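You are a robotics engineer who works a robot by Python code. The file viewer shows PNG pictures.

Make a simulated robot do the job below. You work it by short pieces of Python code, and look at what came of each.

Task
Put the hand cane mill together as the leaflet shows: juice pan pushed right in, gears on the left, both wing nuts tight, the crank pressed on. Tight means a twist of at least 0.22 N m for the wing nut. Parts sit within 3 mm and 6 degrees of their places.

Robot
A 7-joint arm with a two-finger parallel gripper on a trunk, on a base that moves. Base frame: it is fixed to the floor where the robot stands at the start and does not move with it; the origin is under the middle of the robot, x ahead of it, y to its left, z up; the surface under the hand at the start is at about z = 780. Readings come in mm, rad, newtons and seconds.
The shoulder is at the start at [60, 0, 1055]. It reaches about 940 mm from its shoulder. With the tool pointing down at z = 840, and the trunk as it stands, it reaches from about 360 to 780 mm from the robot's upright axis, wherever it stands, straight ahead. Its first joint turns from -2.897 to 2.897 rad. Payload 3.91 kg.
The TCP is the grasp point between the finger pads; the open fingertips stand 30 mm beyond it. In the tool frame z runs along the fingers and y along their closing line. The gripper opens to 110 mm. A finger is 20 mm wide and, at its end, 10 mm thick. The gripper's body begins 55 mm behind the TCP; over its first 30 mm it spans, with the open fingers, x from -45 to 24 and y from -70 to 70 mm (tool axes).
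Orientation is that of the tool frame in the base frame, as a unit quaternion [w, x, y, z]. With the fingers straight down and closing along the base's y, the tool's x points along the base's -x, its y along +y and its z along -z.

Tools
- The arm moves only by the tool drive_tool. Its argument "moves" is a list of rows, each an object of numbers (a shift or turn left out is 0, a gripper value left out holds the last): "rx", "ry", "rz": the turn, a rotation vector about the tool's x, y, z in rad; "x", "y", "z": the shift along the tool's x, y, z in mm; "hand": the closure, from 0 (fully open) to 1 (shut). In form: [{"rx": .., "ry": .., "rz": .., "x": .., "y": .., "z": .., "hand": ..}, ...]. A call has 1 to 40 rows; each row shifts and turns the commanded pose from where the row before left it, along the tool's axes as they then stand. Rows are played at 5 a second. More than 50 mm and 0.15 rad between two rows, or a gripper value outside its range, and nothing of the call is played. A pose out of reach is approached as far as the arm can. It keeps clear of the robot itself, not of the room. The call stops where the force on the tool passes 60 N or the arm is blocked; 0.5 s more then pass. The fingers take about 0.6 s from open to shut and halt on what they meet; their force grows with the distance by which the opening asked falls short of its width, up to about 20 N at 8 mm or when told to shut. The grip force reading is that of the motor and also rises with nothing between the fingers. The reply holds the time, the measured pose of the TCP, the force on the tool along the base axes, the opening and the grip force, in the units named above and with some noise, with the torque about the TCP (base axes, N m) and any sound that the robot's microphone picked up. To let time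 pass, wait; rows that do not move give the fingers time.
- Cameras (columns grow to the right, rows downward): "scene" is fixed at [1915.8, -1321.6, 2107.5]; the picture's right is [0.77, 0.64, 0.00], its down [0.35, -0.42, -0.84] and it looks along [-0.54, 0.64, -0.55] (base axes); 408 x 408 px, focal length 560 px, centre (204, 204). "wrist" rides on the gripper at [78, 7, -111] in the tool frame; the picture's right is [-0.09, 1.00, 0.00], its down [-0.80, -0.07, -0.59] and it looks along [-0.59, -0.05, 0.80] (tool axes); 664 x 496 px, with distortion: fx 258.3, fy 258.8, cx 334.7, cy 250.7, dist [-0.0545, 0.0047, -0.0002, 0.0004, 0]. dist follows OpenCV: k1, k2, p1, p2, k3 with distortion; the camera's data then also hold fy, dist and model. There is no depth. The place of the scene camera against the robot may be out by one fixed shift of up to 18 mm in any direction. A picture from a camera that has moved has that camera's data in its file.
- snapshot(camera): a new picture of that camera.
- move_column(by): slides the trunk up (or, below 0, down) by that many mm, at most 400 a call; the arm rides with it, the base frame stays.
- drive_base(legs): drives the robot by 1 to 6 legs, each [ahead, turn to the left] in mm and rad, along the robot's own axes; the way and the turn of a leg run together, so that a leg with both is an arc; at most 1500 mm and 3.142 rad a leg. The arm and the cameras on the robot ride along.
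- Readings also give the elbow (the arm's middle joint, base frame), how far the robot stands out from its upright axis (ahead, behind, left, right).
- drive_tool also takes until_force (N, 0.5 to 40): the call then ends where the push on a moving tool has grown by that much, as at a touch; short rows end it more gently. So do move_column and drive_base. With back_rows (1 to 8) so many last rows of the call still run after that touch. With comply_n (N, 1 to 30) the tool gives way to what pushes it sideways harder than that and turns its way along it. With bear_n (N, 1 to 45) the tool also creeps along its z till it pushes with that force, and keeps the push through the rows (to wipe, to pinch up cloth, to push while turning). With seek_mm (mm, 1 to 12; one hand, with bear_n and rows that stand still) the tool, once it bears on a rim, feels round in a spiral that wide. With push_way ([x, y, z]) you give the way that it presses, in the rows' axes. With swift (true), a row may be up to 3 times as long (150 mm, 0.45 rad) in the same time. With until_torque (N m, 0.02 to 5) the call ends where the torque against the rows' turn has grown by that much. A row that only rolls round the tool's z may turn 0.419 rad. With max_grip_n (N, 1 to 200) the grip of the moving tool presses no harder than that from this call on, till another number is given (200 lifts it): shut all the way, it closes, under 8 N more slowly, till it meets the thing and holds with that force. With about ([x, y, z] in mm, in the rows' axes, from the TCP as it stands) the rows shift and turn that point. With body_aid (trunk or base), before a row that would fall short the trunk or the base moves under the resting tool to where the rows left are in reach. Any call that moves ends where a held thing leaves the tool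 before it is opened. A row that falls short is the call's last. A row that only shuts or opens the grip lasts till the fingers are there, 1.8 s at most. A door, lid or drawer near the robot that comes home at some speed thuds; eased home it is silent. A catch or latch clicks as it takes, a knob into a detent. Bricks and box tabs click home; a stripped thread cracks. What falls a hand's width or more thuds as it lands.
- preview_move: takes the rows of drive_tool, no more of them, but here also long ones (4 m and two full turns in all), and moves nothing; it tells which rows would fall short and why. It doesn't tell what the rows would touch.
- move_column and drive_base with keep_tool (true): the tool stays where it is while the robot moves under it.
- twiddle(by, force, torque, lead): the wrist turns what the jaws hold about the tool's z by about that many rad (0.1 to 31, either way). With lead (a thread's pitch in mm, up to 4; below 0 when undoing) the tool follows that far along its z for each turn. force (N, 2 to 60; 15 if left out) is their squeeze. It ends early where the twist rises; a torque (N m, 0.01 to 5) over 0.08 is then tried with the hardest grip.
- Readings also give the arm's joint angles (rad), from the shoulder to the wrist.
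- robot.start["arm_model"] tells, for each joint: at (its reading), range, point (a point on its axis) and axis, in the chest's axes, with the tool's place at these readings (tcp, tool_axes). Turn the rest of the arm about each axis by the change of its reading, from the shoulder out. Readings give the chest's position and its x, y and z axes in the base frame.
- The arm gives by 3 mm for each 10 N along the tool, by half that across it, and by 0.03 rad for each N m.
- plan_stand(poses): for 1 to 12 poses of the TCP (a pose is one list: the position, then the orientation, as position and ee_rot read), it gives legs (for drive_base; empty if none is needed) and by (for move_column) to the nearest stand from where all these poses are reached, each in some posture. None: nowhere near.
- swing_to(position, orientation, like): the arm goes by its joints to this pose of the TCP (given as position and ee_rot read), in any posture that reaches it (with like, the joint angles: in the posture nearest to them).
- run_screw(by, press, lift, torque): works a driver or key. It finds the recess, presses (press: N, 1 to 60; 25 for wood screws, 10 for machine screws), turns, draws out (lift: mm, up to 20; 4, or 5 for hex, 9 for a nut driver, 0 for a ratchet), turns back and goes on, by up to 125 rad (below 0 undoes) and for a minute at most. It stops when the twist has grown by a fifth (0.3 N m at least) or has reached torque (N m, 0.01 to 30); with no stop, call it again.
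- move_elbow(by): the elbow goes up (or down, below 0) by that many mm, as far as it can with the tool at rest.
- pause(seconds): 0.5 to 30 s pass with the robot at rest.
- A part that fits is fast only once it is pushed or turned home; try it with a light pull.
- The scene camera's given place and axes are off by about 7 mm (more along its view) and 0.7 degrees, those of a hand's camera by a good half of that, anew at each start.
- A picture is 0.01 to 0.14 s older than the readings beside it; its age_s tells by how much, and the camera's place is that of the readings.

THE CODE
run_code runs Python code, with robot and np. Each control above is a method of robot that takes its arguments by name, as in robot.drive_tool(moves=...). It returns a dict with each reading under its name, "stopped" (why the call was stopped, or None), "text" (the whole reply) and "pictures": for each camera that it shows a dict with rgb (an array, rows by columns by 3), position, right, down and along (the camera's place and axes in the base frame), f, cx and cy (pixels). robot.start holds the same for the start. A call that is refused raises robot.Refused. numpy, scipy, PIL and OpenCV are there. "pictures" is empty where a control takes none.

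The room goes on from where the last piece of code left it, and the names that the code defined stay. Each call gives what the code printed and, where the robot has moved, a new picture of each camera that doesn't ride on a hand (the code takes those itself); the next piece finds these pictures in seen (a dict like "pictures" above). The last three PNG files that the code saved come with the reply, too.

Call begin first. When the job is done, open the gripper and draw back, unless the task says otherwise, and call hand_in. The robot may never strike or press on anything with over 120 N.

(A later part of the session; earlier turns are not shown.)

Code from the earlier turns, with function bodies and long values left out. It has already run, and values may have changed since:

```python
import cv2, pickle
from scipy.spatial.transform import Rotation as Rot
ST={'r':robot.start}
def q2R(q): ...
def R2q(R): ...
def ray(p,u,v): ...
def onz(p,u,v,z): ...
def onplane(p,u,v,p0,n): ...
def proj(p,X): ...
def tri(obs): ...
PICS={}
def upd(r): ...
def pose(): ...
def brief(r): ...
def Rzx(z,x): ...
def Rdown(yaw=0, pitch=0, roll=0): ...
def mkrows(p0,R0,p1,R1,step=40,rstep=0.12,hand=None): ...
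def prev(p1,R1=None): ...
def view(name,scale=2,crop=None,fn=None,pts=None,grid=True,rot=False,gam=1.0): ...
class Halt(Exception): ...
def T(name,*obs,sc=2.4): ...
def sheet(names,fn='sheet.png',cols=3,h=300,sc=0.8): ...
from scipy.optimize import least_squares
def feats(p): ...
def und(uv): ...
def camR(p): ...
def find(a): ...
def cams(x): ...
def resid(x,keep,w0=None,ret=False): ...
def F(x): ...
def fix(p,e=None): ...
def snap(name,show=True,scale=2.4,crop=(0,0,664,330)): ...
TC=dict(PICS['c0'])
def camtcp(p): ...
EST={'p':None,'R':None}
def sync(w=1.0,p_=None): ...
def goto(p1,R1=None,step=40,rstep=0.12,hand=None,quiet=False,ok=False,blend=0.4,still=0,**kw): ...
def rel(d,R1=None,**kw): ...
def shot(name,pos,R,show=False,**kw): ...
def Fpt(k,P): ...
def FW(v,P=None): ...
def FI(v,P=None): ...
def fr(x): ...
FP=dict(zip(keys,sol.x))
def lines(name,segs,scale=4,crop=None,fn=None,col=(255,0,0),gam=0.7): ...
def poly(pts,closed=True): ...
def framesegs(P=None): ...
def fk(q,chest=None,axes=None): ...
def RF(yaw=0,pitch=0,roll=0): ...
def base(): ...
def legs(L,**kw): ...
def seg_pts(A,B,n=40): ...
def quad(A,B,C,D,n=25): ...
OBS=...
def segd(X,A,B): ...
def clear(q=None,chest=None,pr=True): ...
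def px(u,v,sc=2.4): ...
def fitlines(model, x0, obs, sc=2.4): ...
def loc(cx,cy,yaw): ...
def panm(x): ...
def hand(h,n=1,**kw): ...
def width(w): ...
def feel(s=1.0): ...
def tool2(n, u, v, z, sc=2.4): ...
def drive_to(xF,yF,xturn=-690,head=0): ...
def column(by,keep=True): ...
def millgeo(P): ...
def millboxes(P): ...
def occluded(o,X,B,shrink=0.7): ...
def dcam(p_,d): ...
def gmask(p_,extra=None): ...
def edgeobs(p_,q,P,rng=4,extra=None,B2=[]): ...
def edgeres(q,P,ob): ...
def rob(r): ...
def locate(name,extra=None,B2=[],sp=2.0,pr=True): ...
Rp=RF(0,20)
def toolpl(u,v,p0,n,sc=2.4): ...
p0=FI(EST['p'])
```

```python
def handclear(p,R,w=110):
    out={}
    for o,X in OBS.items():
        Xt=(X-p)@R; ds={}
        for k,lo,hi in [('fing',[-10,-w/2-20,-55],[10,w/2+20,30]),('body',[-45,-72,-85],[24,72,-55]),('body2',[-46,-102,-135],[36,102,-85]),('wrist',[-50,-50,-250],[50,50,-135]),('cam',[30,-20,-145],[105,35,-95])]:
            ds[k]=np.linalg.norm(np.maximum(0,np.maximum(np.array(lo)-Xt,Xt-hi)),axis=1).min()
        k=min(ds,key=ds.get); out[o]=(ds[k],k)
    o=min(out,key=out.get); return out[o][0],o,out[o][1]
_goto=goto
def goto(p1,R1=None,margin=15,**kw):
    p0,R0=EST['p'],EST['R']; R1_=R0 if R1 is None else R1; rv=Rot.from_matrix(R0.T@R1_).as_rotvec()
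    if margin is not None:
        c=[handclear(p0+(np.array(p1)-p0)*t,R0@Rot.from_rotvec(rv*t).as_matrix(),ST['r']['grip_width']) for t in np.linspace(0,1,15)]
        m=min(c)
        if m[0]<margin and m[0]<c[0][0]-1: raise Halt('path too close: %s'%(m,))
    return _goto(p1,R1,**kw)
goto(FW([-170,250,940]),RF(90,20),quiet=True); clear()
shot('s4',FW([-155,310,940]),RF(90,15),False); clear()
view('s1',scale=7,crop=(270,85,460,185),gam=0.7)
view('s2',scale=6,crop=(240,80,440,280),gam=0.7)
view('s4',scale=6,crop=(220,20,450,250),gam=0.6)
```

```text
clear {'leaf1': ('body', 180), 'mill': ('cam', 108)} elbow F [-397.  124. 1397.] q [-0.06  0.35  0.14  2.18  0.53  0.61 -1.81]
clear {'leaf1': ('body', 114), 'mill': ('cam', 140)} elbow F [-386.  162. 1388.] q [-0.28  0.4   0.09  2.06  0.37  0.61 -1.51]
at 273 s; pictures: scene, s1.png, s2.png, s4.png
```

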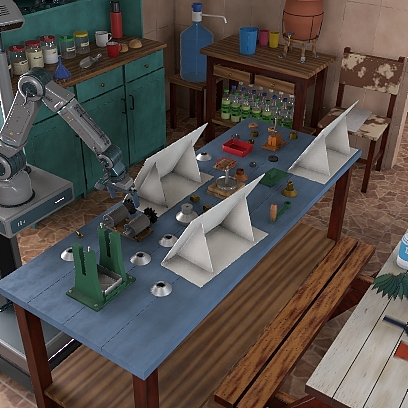

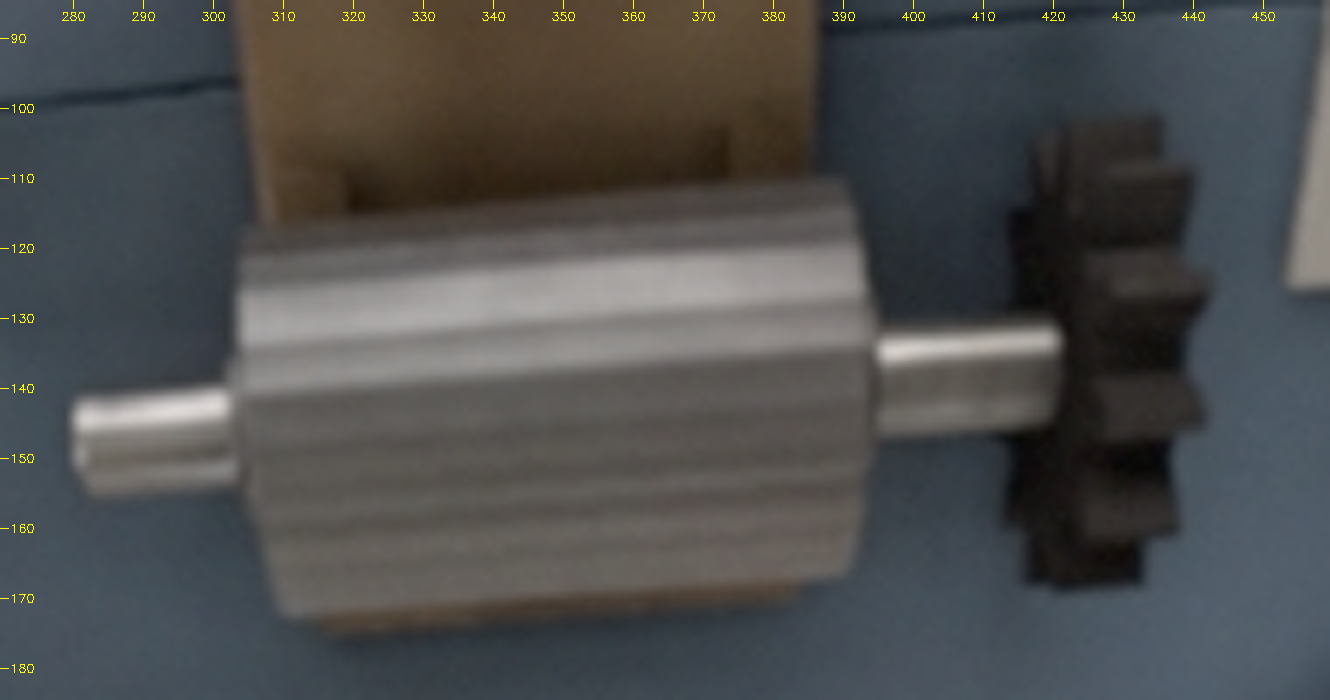

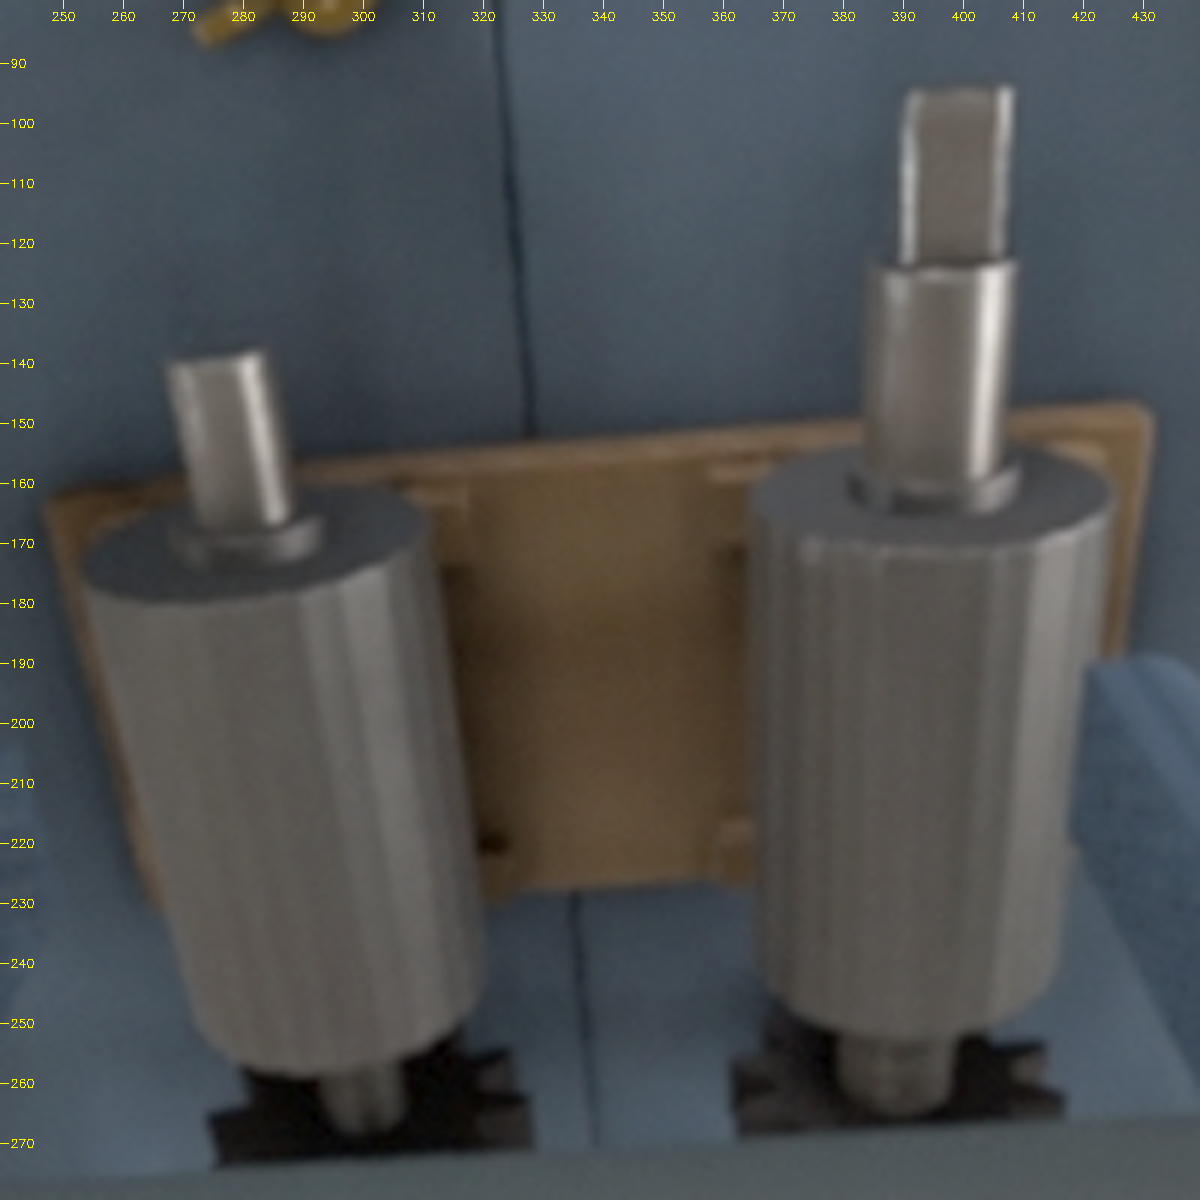

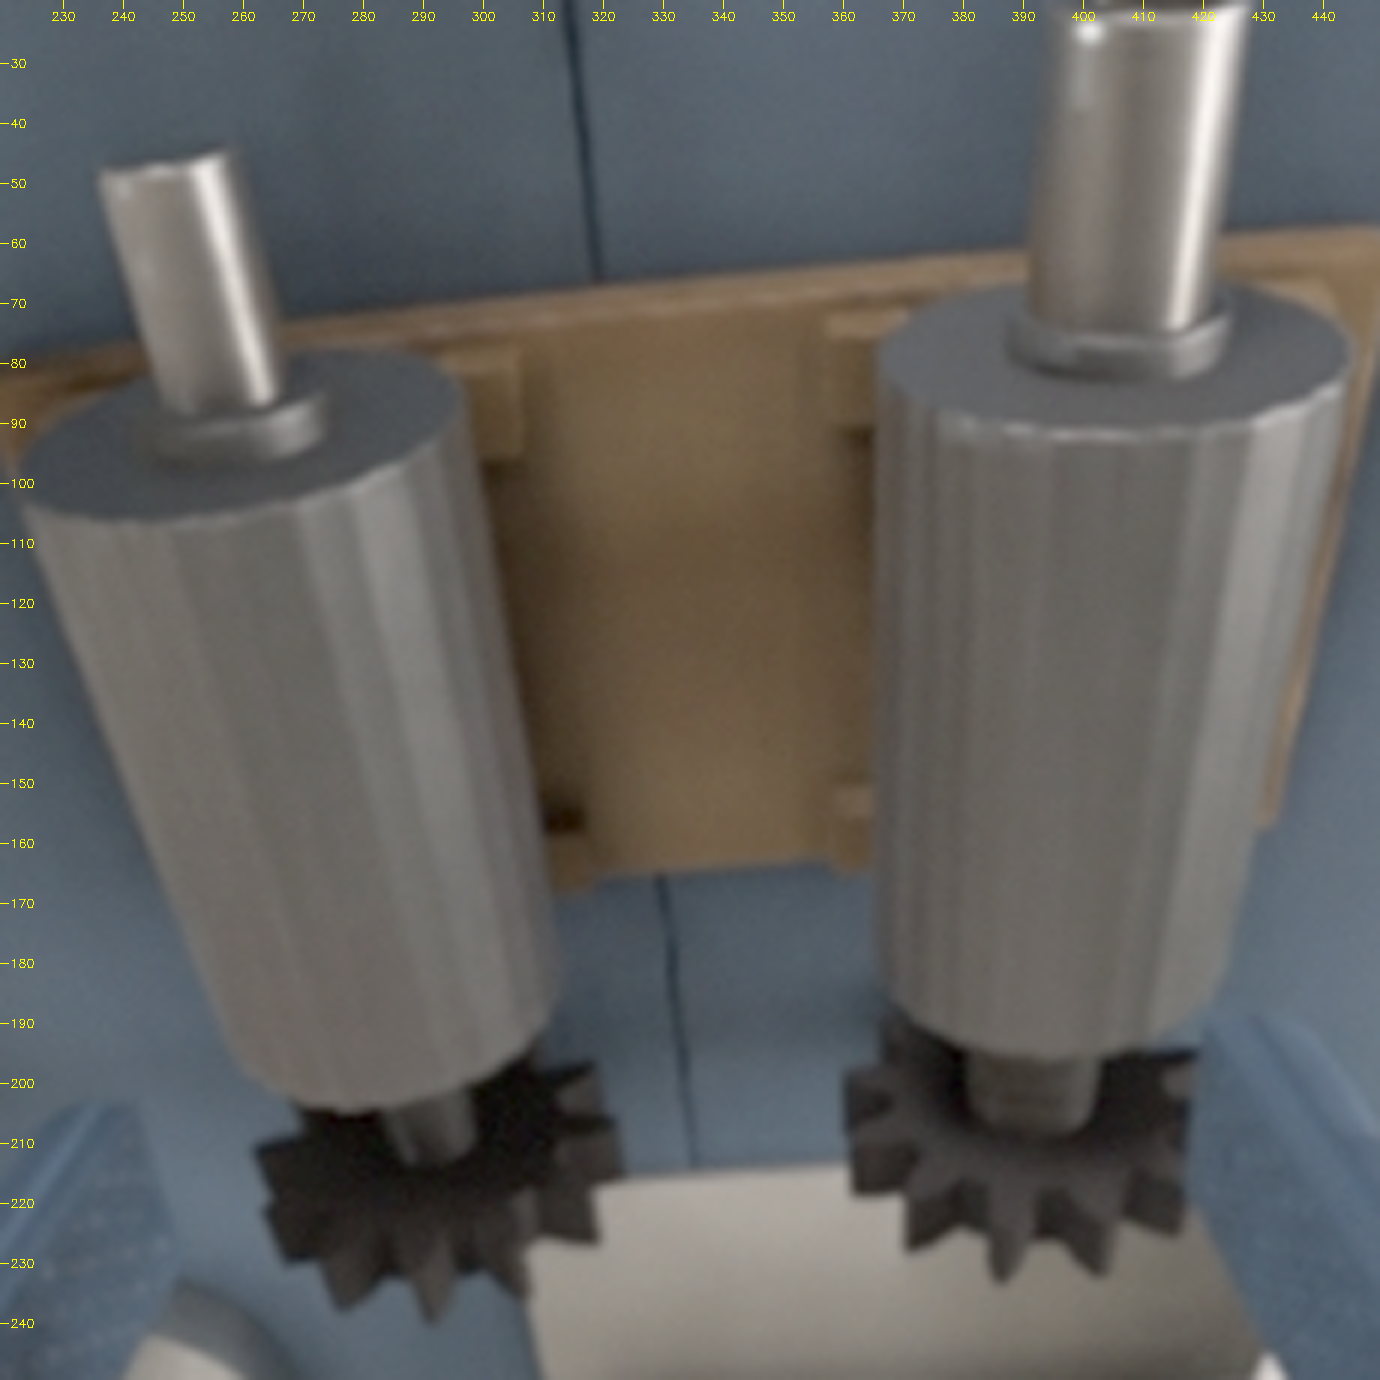

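```python
def cp(x0,y0,sc): return lambda X,Y:(x0+(X+.5)/sc-.5,y0+(Y+.5)/sc-.5)
def cylfit(obs,x0,names_):
    # obs: (pic,uv,kind,rname,sname); axis pose cx,cy,cz,yaw in mill frame, axis along y
    def f(x):
        P=dict(zip(names_,x)); a=np.radians(P['yaw']); ax=np.array([-np.sin(a),np.cos(a),0]); c=np.array([P['cx'],P['cy'],P['cz']]); out=[]
        for n,uv,kind,rn,sn in obs:
            o,d=ray(PICS[n],*uv); o2=FI(o+d*100); o=FI(o); d=(o2-o)/100; r_=P[rn]
            if kind=='sil':
                nn=np.cross(d,ax); nn/=np.linalg.norm(nn); out.append(abs((o-c)@nn)-r_)
            else:
                s_=(-P[sn[1:]] if sn[0]=='-' else P[sn]); th=np.linspace(0,2*np.pi,720); e1=np.cross(ax,[0,0,1]); 
                X=c+ax*s_+r_*(np.cos(th)[:,None]*e1+np.sin(th)[:,None]*np.array([0,0,1]))-o
                if kind=='top': X=X[(np.sin(th)>-0.1)]
                dist=np.linalg.norm(np.cross(X,d),axis=1); k=dist.argmin(); 
                t=X[min(k+1,len(X)-1)]-X[max(k-1,0)]; nn=np.cross(d,t); nn/=np.linalg.norm(nn); out.append(X[k]@nn)
        return np.r_[out,(x-np.array(x0))/100]
    s_=least_squares(f,x0,loss='soft_l1',diff_step=1e-4); P=dict(zip(names_,s_.x)); print({k:round(float(v),2) for k,v in P.items()},'rms',np.sqrt((s_.fun**2).mean()).round(2)); return P
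A=cp(270,85,7);B=cp(240,80,6);C=cp(220,20,6)
def O(n,f,kind,rn,sn,*pts): return [(n,f(*p_),kind,rn,sn) for p_ in pts]
lo=O('s1',A,'sil','R',0,(250,228),(840,178),(290,616),(845,576))+O('s1',A,'top','R','-h',(237,300),(240,385),(265,560))+O('s1',A,'top','R','h',(862,250),(873,340),(868,480))+O('s1',A,'sil','r',0,(85,400),(225,388),(100,495),(230,484),(885,333),(1050,322),(885,438),(1040,428))+O('s1',A,'top','r','-e',(74,440))+O('s1',A,'top','r','g0',(1061,360))\
 +O('s2',B,'sil','R',0,(88,600),(190,1000),(434,540),(487,960))+O('s2',B,'top','R','-h',(150,603),(250,599),(350,575))+O('s2',B,'top','R','h',(230,1052),(300,1072),(400,1062),(460,1025))+O('s2',B,'top','r','-e',(215,360))\
 +O('s4',C,'sil','R',0,(25,520),(225,1040),(470,420),(562,970))+O('s4',C,'top','R','-h',(100,519),(200,518),(300,503),(400,465))+O('s4',C,'top','R','h',(270,1088),(350,1110),(450,1095),(530,1045))+O('s4',C,'sil','r',0,(102,185),(155,395),(238,165),(283,385))+O('s4',C,'top','r','-e',(165,170))+O('s4',C,'top','r','g0',(432,1165))\
 +O('s1',A,'top','Rg','g1',(1211,272),(1205,428),(1196,167),(1179,535))+O('s4',C,'top','Rg','g1',(343,1312),(433,1324),(528,1300),(599,1245),(283,1262))
RL=cylfit(lo,[-100,311,822,0,28,45,7.5,70,75,35,88],['cx','cy','cz','yaw','R','h','r','e','g0','Rg','g1'])
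A2=cp(0,0,2.4)
up=O('s2',B,'sil','R',0,(748,520),(756,960),(1112,510),(1060,950))+O('s2',B,'top','R','-h',(800,535),(900,553),(1000,547),(1090,522))+O('s2',B,'top','R','h',(790,1010),(870,1035),(960,1038),(1030,1005))+O('s2',B,'sil','r',0,(868,285),(864,460),(1015,285),(1005,460))+O('s2',B,'top','r','-e',(940,276))\
 +O('s4',C,'sil','R',0,(876,400),(874,960),(1350,380),(1230,950))+O('s4',C,'top','R','-h',(950,420),(1050,434),(1150,436),(1250,422),(1330,392))+O('s4',C,'top','R','h',(920,1028),(1000,1055),(1100,1058),(1180,1030))+O('s4',C,'sil','r',0,(1053,50),(1027,290),(1243,40),(1217,290))+O('s4',C,'top','r','g0',(1030,1135))\
 +O('s1',A2,'sil','R',0,(720,136),(930,121))+O('s1',A2,'top','R','-h',(690,50))+O('s1',A2,'top','R','h',(958,40))+O('s1',A2,'sil','r',0,(615,21),(670,17),(620,90),(680,87))+O('s1',A2,'top','r','-e',(602,50))\
 +O('s3',A2,'top','R','-h',(880,440),(910,480),(960,491),(1010,468))+O('s3',A2,'top','R','h',(900,556),(930,564),(960,553))\
 +O('s4',C,'top','Rg','g1',(908,1250),(1001,1284),(1106,1276),(1180,1237),(852,1196))
RU=cylfit(up,[-213,311,822,0,28,45,11,76,75,35,88],['cx','cy','cz','yaw','R','h','r','e','g0','Rg','g1'])
for P,pts in [(RL,[(283,1262),(343,1312),(433,1324),(528,1300),(599,1245)]),(RU,[(852,1196),(908,1250),(1001,1284),(1106,1276),(1180,1237)])]:
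    for p_ in pts:
        X=FI(onplane(PICS['s4'],*C(*p_),FW([0,P['cy']+P['g1'],0]),FW([0,1,0])-FW([0,0,0]))); d=X-[P['cx'],0,P['cz']]; print(np.degrees(np.arctan2(d[0],d[2])).round(1),np.hypot(d[0],d[2]).round(1),end=' | ')
    print()
for a_,b_,c_ in [((905,92),(958,347),(541,41)),((1013,88),(1007,345),(549,87))]: pass
print(FI(tri([(PICS['s2'],*B(905,92)),(PICS['s3'],*A2(958,348)),(PICS['s1'],*A2(549,88))])[0]),FI(tri([(PICS['s2'],*B(1013,88)),(PICS['s3'],*A2(1008,345)),(PICS['s1'],*A2(541,41))])[0]))
view('s3',scale=7,crop=(240,115,450,260),gam=0.6)
```

```text
{'cx': -104.28, 'cy': 320.56, 'cz': 818.57, 'yaw': -0.23, 'R': 28.99, 'h': 44.92, 'r': 7.56, 'e': 74.4, 'g0': 77.17, 'Rg': 33.88, 'g1': 91.05} rms 0.59
{'cx': -215.08, 'cy': 320.96, 'cz': 818.64, 'yaw': 0.1, 'R': 28.9, 'h': 44.94, 'r': 10.67, 'e': 78.35, 'g0': 76.26, 'Rg': 34.67, 'g1': 89.58} rms 0.72
62.3 33.7 | 29.2 33.6 | -1.2 33.7 | -31.2 34.4 | -61.0 34.8 | 
73.8 34.2 | 44.7 34.0 | 14.2 34.8 | -16.5 34.9 | -44.2 35.2 | 
[-207.164  219.037  824.944] [-221.92   219.717  824.53 ]
at 273 s; pictures: s3.png
```

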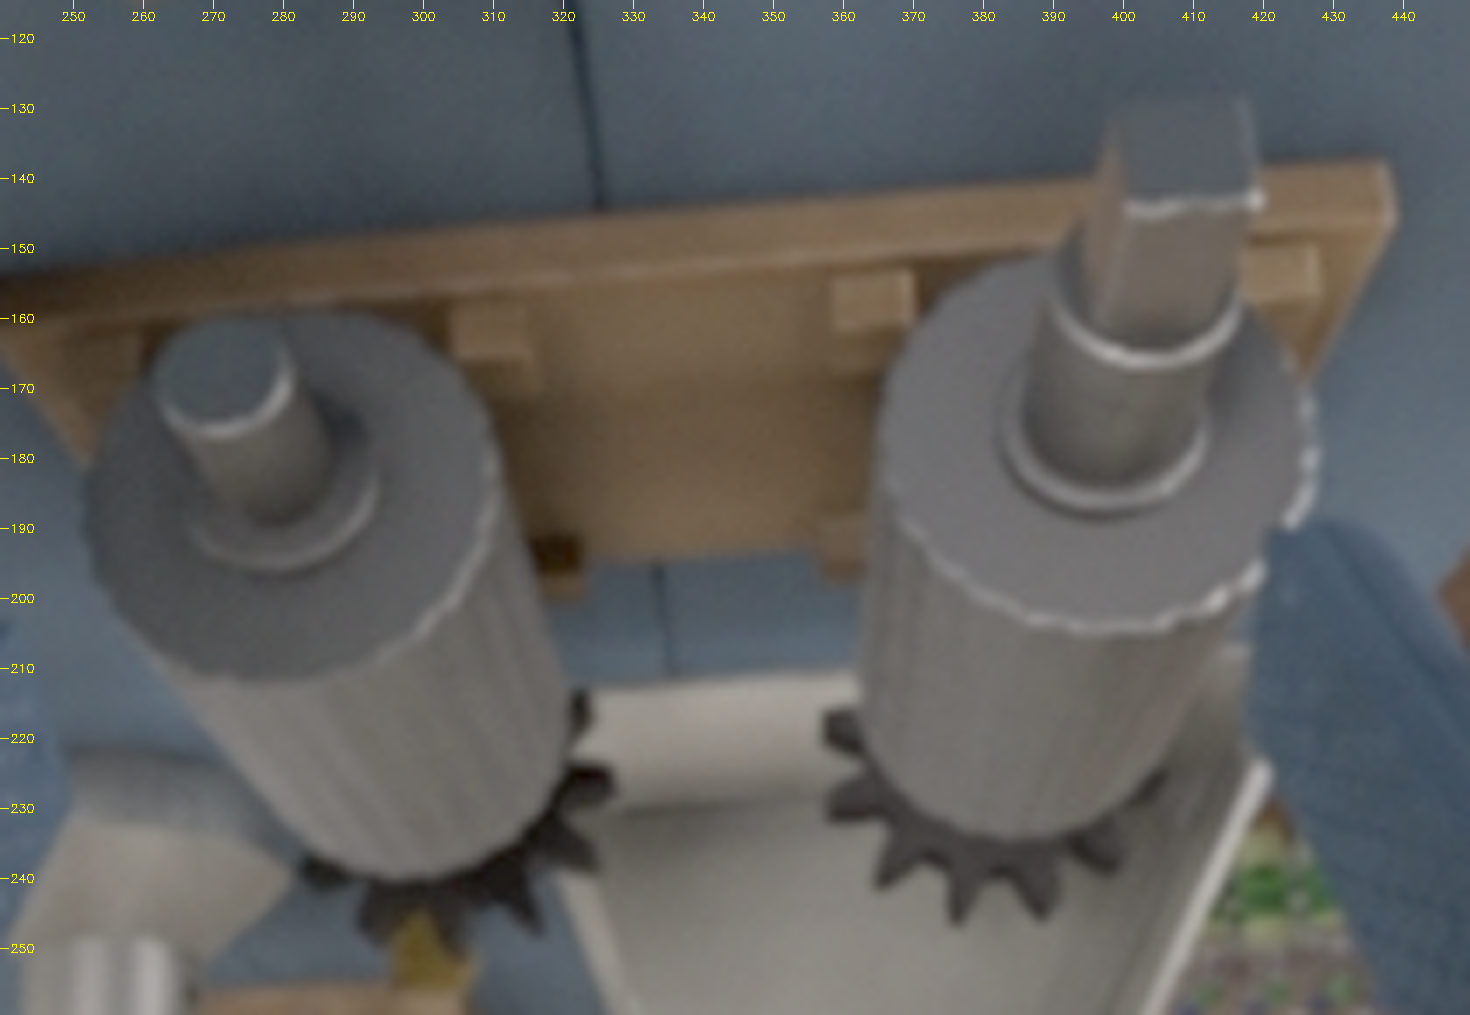

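```python
goto(FW([-130,280,960]),RF(90,0),quiet=True)
goto(FW([-110,290,980]),RF(-10,0),quiet=True); clear()
goto(FW([-104,310,980]),RF(-90,0),quiet=True,hand=width(80)); clear()
gl=np.array([RL['cx'],RL['cy']+10,RL['cz']+18])
shot('s5',FW(gl+[0,0,50]),RF(-90,0),True); clear()
def rollersegs(P,W=FW):
    a=np.radians(P['yaw']); ax=np.array([-np.sin(a),np.cos(a),0]); c=np.array([P['cx'],P['cy'],P['cz']]); e1=np.cross(ax,[0,0,1]); S=[]
    for s_,r_ in[(-P['h'],P['R']),(P['h'],P['R']),(-P['e'],P['r']),(P['g0'],P['r']),(P['g1'],P['Rg'])]:
        S+=poly([W(c+ax*s_+r_*(np.cos(t)*e1+np.sin(t)*np.array([0,0,1]))) for t in np.linspace(0,2*np.pi,24,endpoint=False)])
    return S
lines('s5',rollersegs(RL),scale=4,crop=(200,0,480,290))
```

```text
clear {'leaf1': ('body2', 75), 'mill': ('body2', 146)} elbow F [-403.  241. 1376.] q [-0.78  0.48 -0.51  1.83  0.3   0.9   0.31]
clear {'leaf1': ('cam', 51)} elbow F [-414.  297. 1352.] q [-1.02  0.61 -0.82  1.78  0.52  0.99  1.55]
clear {'leaf1': ('cam', 42), 'leaf2': ('body2', 179)} elbow F [-380.  330. 1308.] q [-0.97  0.77 -0.72  1.81  0.67  0.83  1.48]
at 281 s; pictures: scene, s5.png, s5_o.png
```

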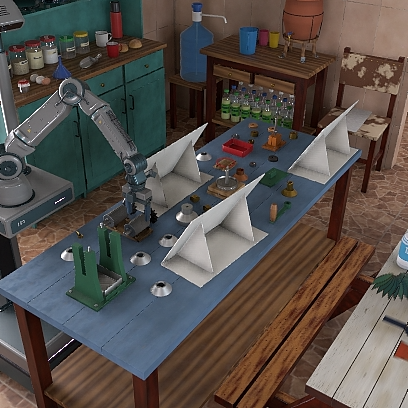

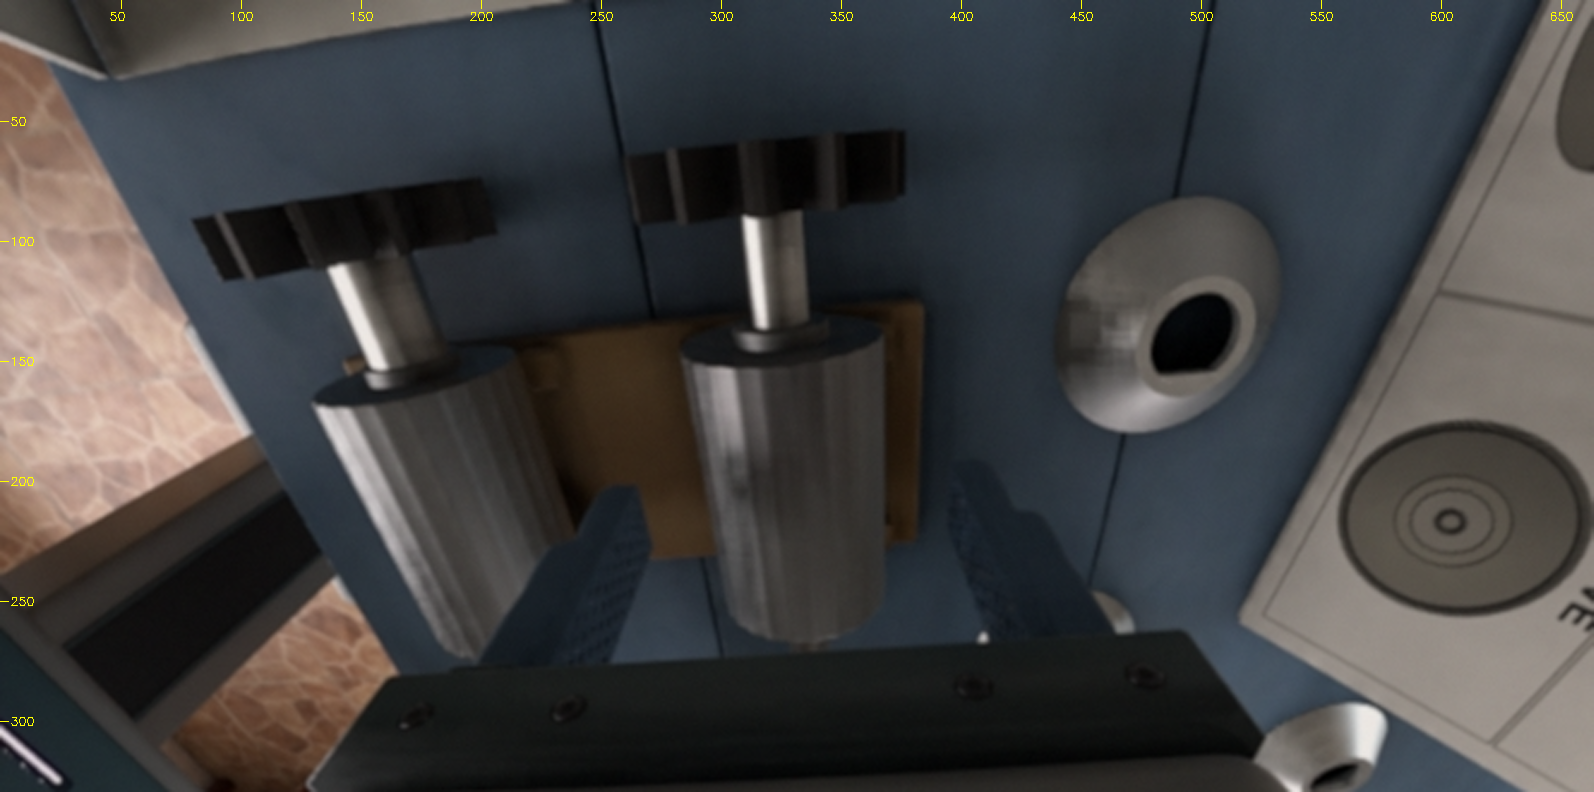

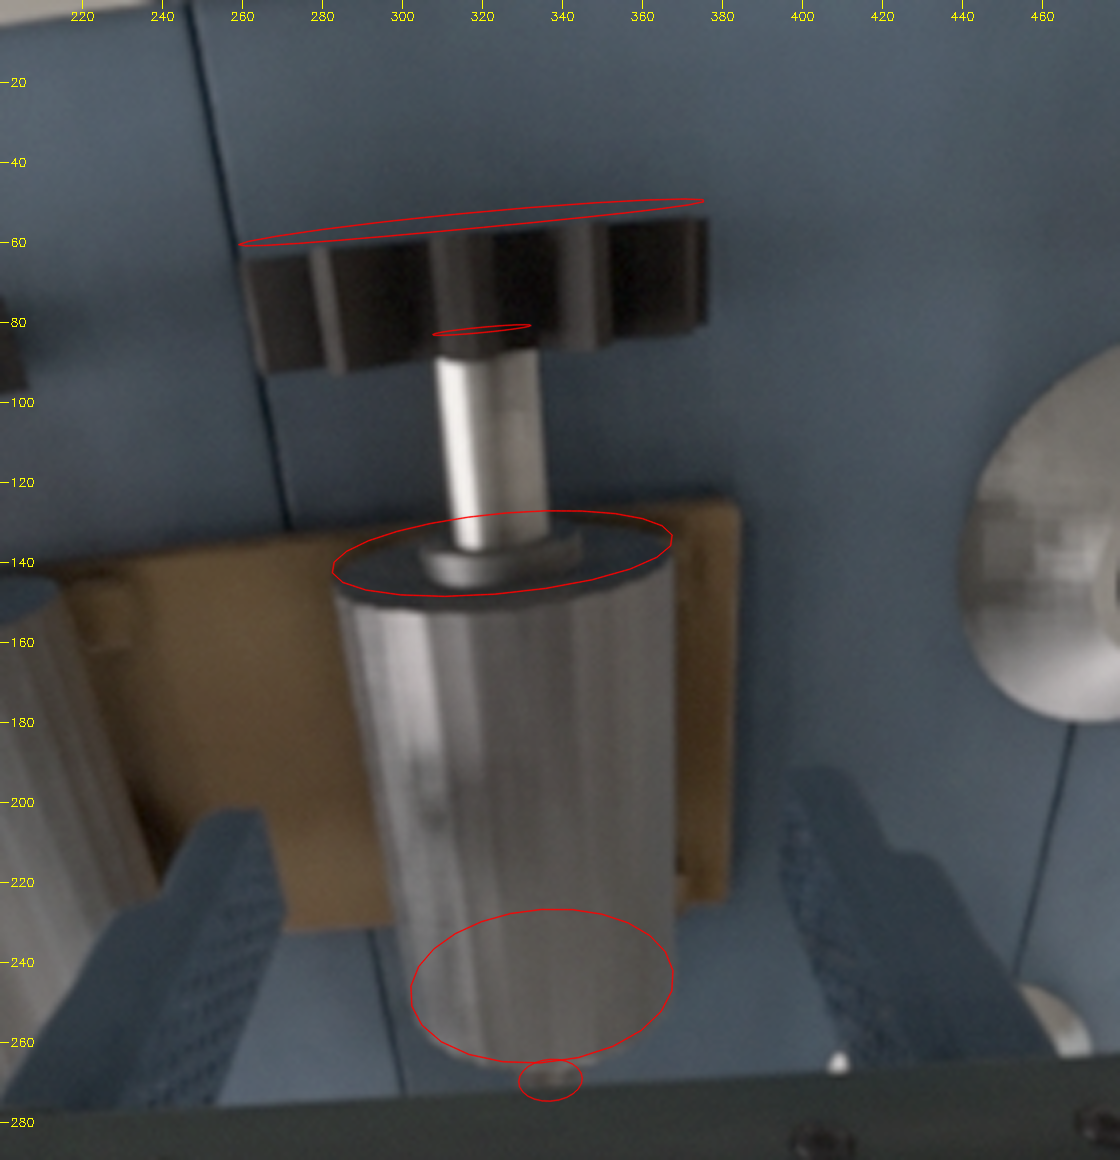

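```python
goto(FW(gl+[0,-1,0]),RF(-90,0),until_force=5,step=10); clear(); feel(0.5)
hand(1,3); feel(0.5); snap('s6',show=False)
rel([0,0,12],step=3,quiet=True,blend=0); feel(1.5); snap('s7')
```

```text
t 283.7 pos [588.2, -61.8, 835.9] q [-0.001, 0.674, 0.739, 0.0] F [0.3, -0.2, -0.1] T [0.0, -0.01, 0.01] w 79.8 gf 0.0 stop None
   > joints allow a turn about the tool's z of: [1.92, -5.934]
clear {'leaf1': ('cam', 62), 'leaf2': ('body2', 158)} elbow F [-359.  338. 1283.] q [-0.92  0.85 -0.64  1.82  0.74  0.74  1.44]
pos [588.3, -62.0, 836.3] F(mill) [-104.8  329.8  836.3] ['mean force: [-0.03, 0.41, 0.09]'] T [-0.04, 0.0, 0.01] w 79.8 gf 0.1
t 285.4 pos [588.1, -61.9, 836.3] q [-0.001, 0.675, 0.738, 0.0] F [-0.6, -0.4, 0.8] T [-0.05, -0.01, -0.04] w 57.6 gf 19.7 stop None
   > mean force: [-0.4, -0.33, 0.48]
   > joints allow a turn about the tool's z of: [1.92, -5.934]
pos [588.1, -61.9, 836.3] F(mill) [-105.   329.9  836.3] ['mean force: [-0.21, -0.35, 0.65]'] T [0.08, -0.02, 0.03] w 57.6 gf 20.4
pos [588.8, -61.5, 846.8] F(mill) [-104.2  330.3  846.8] ['mean force: [-0.07, 0.1, -12.05]'] T [0.02, -0.01, 0.0] w 57.6 gf 19.9
at 289 s; pictures: scene, s7.png
```

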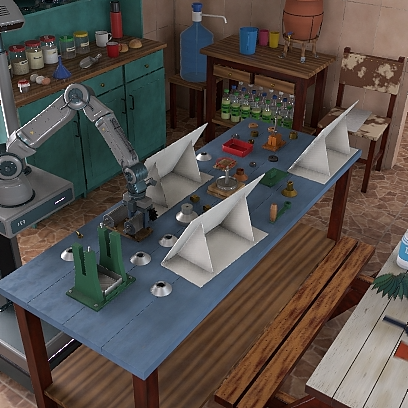

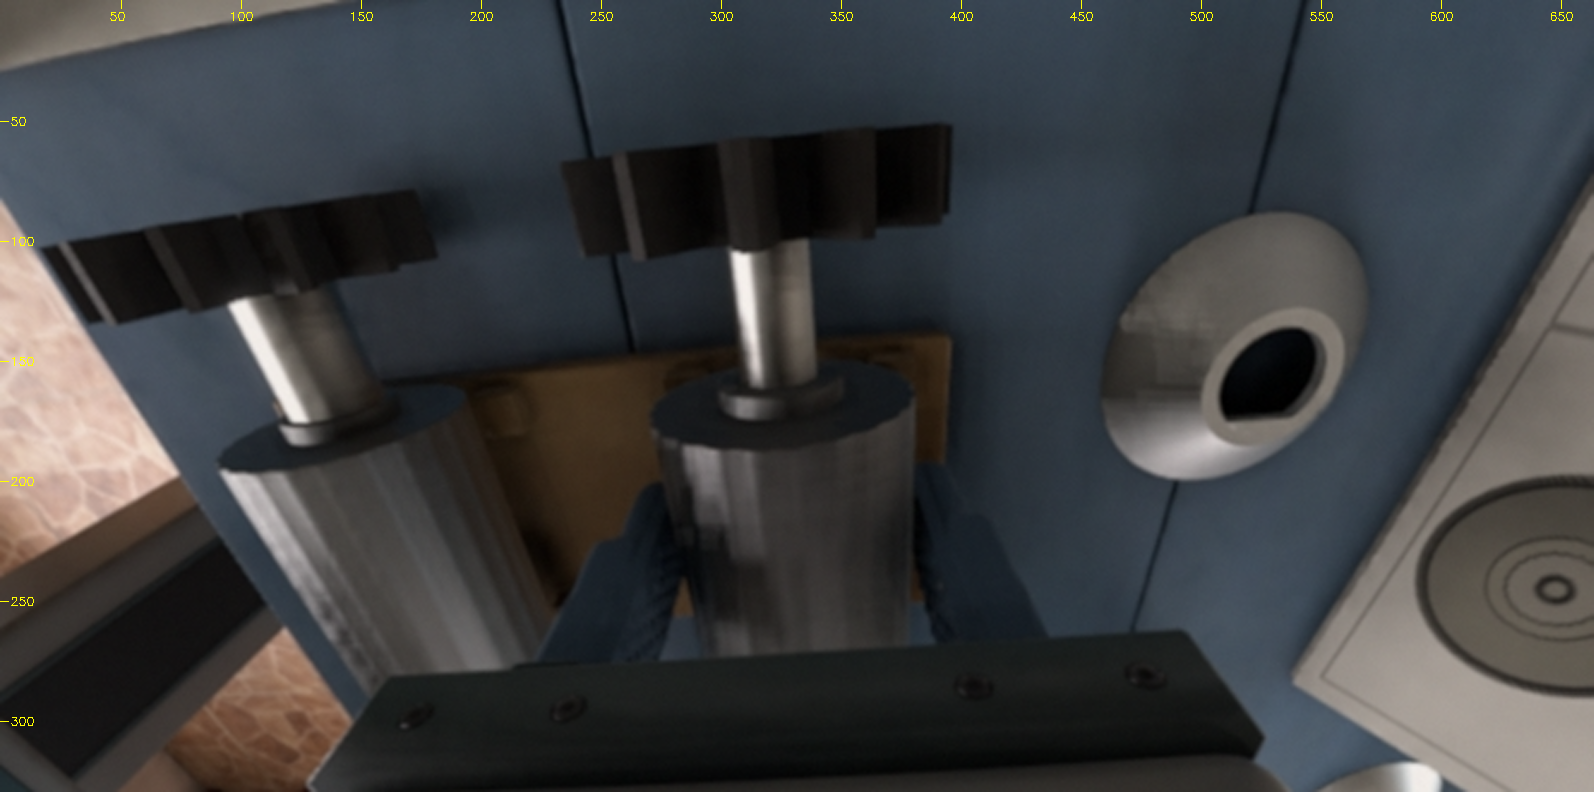

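```python
rel([0,0,8],step=8,quiet=True,blend=0); rel([0,0,-8],step=8,quiet=True,blend=0); feel(6); snap('s8',show=False)
def shift(a,b,box):
    x0,y0,x1,y1=box; A=cv2.cvtColor(PICS[a]['rgb'],cv2.COLOR_RGB2GRAY).astype(np.float32); B_=cv2.cvtColor(PICS[b]['rgb'],cv2.COLOR_RGB2GRAY).astype(np.float32)
    m=cv2.matchTemplate(B_[max(0,y0-8):y1+8,x0-8:x1+8],A[y0:y1,x0:x1],cv2.TM_CCOEFF_NORMED); j,i=np.unravel_index(m.argmax(),m.shape)
    def pk(a,b,c): return 0.5*(a-c)/(a-2*b+c)
    try: return round(float(i-8+pk(*m[j,i-1:i+2])),2),round(float(j-min(8,y0)+pk(*m[j-1:j+2,i])),2),round(float(m.max()),3)
    except Exception: return i-8,j-8,m.max()
for a_,b_ in[('s6','s7'),('s7','s8')]: print(shift(a_,b_,(295,150,355,195)),shift(a_,b_,(225,50,400,115)))
view('s8',scale=6,crop=(215,35,425,215),gam=0.6)
```

```text
pos [588.0, -62.4, 848.8] F(mill) [-105.1  329.4  848.8] ['mean force: [0.04, -0.04, -12.28]'] T [0.03, -0.02, 0.0] w 57.6 gf 19.7
(0.44, 0.09, 0.981) (0.02, 0.24, 0.966)
(-0.48, -0.09, 0.98) (-0.12, 0.1, 0.984)
at 296 s; pictures: scene, s8.png
```

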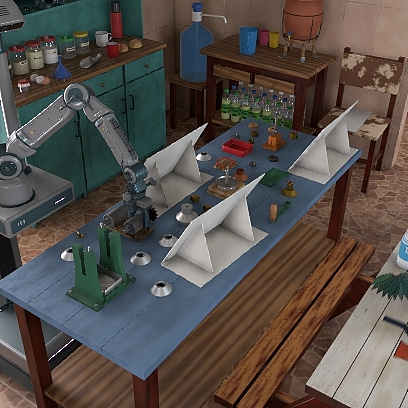

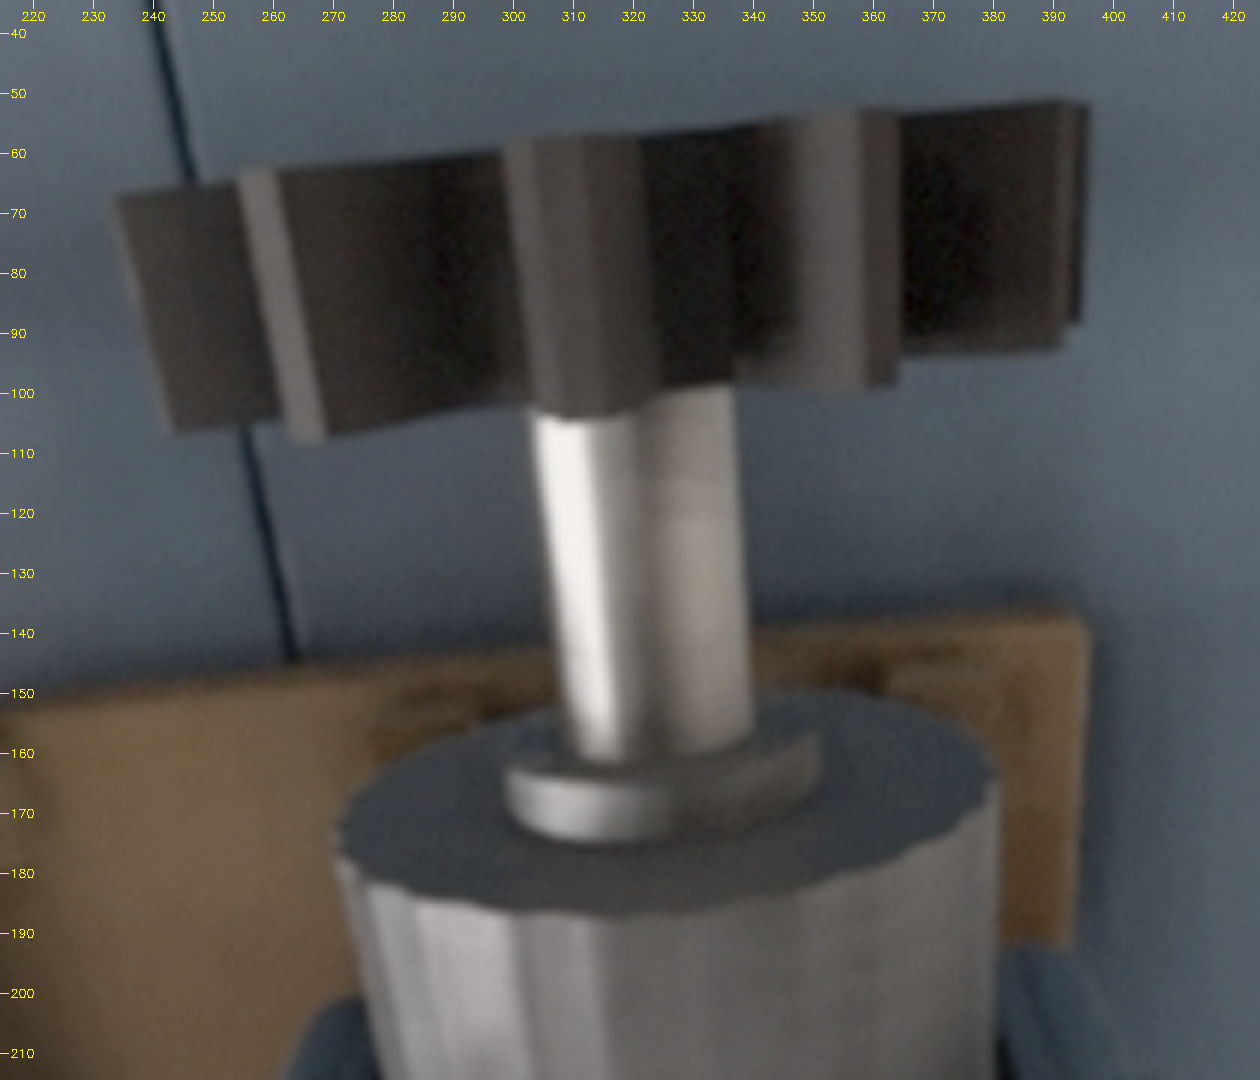

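```python
def circ_x(pts,f,R_,zc,yc=0.0):
    out=[]
    for p_ in pts:
        o,d=ray(TC,*f(*p_)); oo=o[1:]-[yc,zc]; a=d[1:]@d[1:]; b=oo@d[1:]; c=oo@oo-R_*R_; t=(-b-np.sqrt(b*b-a*c))/a; out.append((o+t*d)[0])
    return np.round(out,2)
D=cp(215,35,6)
print('face',circ_x([(420,898),(500,912),(620,916),(750,905),(900,862)],D,28.9,17.7))
print('collar',circ_x([(560,776),(600,780),(670,778)],D,12.5,17.7),'collar root',circ_x([(560,836),(620,842),(700,836)],D,12.5,17.7))
print('gear',circ_x([(570,135),(590,418)],D,34.2,17.7))
for p_ in [(533,430),(562,720),(733,400),(752,720),(338,870),(380,1060),(998,800),(998,1000),(506,785),(820,760)]:
    o,d=ray(TC,*D(*p_)); n=np.cross(d,[1,0,0]); n/=np.linalg.norm(n); print(round(float((o-[0,0,17.7])@n),2),end=' ')
print()
goto(FW([-104,320,900]),step=6,quiet=True,blend=0.2)
goto(FW([-104,200,1080]),step=10,quiet=True,blend=0.2); clear(); feel(0.5)
goto(FW([0,10,1080]),step=10,quiet=True,still=2,blend=0.2); clear(); feel(0.5)
snap('s9'); print(shift('s8','s9',(295,150,355,195)))
```

```text
face [33.4  33.22 32.97 32.59 32.49]
collar [37.69 37.59 37.38] collar root [32.55 32.47 32.28]
gear [79.49 65.8 ]
-6.54 -7.35 9.11 8.84 -28.45 -28.64 29.7 30.07 -12.93 14.49 
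clear {'leaf1': ('cam', 192), 'mill': ('body', 160)} elbow F [-436.  229. 1394.] q [-0.96  0.41 -0.97  1.77  0.37  1.16  1.44]
pos [600.3, -189.9, 1079.5] F(mill) [-104.1  201.3 1079.5] ['mean force: [0.26, -0.01, -12.19]'] T [0.0, -0.02, -0.02] w 57.6 gf 20.0
clear {'mill': ('body', 136)} elbow F [-311.  171. 1335.] q [-0.36  0.68 -0.88  1.37  0.52  1.33  1.04]
pos [719.5, -372.3, 1080.3] F(mill) [  -1.4    9.2 1080.3] ['mean force: [-0.11, -0.44, -11.86]'] T [-0.04, 0.01, -0.01] w 57.6 gf 19.8
(-0.96, 0.07, 0.872)
at 309 s; pictures: scene, s9.png
```

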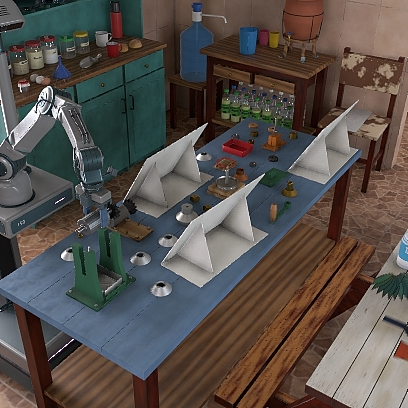

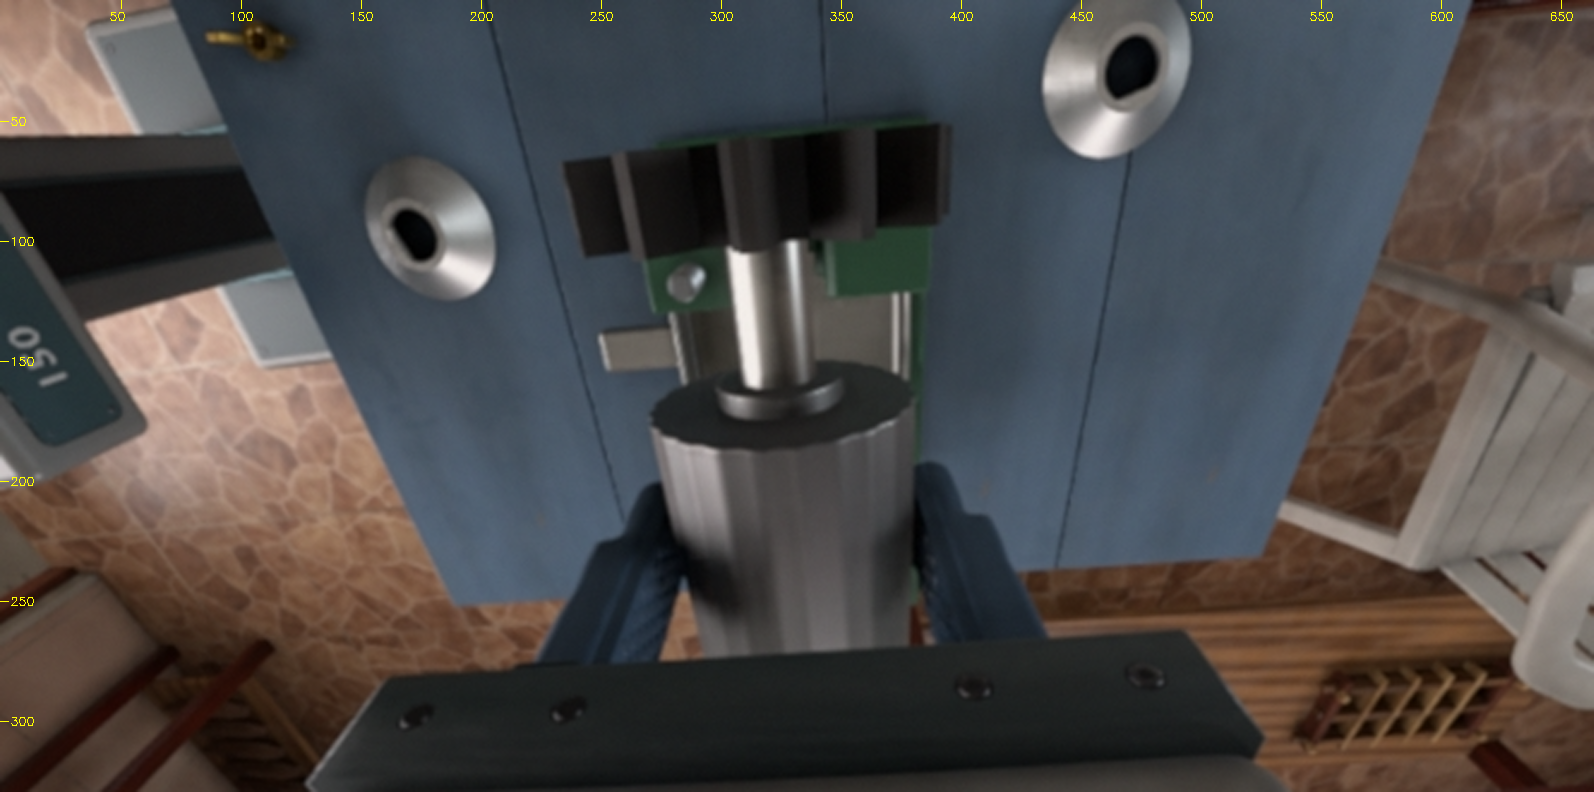

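```python
def cylmask(parts,zc,yc=0):
    ex=[]
    for x0,x1,r_ in parts:
        th=np.linspace(0,2*np.pi,24); c=np.array([[x,yc+r_*np.cos(t),zc+r_*np.sin(t)] for x in(x0,x1) for t in th]); ex.append(proj(TC,c))
    return ex
EXL=cylmask([(-57,33,30),(33,38,14.5),(38,66,8.5),(65.5,80,35.5)],17.7,0.7)
goto(FW([-0.5,11.5,1062]),RF(-90,0),step=6,quiet=True,still=2,until_force=5,blend=0.2)
snap('s10',show=False); locate('s10',EXL)
goto(FW([-0.5,11.5,1030]),RF(-90,0),step=4,quiet=True,still=2,until_force=5,blend=0.2); feel(0.5)
snap('s11',show=False); locate('s11',EXL)
lines('s11L',[FW(e) for e in millgeo(FP) if e[0][1]>0 and e[0][2]>900],scale=6,crop=(215,35,425,215),gam=0.6)
```

```text
s10 n 18 med|r| 0.24 d [-0.72 -0.18  1.38] [-0.01  0.02 -0.02] sd [0.54 0.56 1.04] TCP(mill) [  -1.41   12.99 1062.65] read [  -0.9    14.55 1062.4 ]
pos [720.6, -371.8, 1030.6] F(mill) [  -0.2    9.6 1030.6] ['mean force: [-0.57, 0.07, -11.84]'] T [0.01, 0.0, 0.01] w 57.6 gf 19.7
s11 n 31 med|r| 0.2 d [-1.18  0.25  0.4 ] [ 0.01  0.03 -0.01] sd [0.45 0.42 0.63] TCP(mill) [  -1.56   11.47 1030.92] read [  -0.23    9.57 1030.6 ]
at 314 s; pictures: scene, s11L_o.png
```

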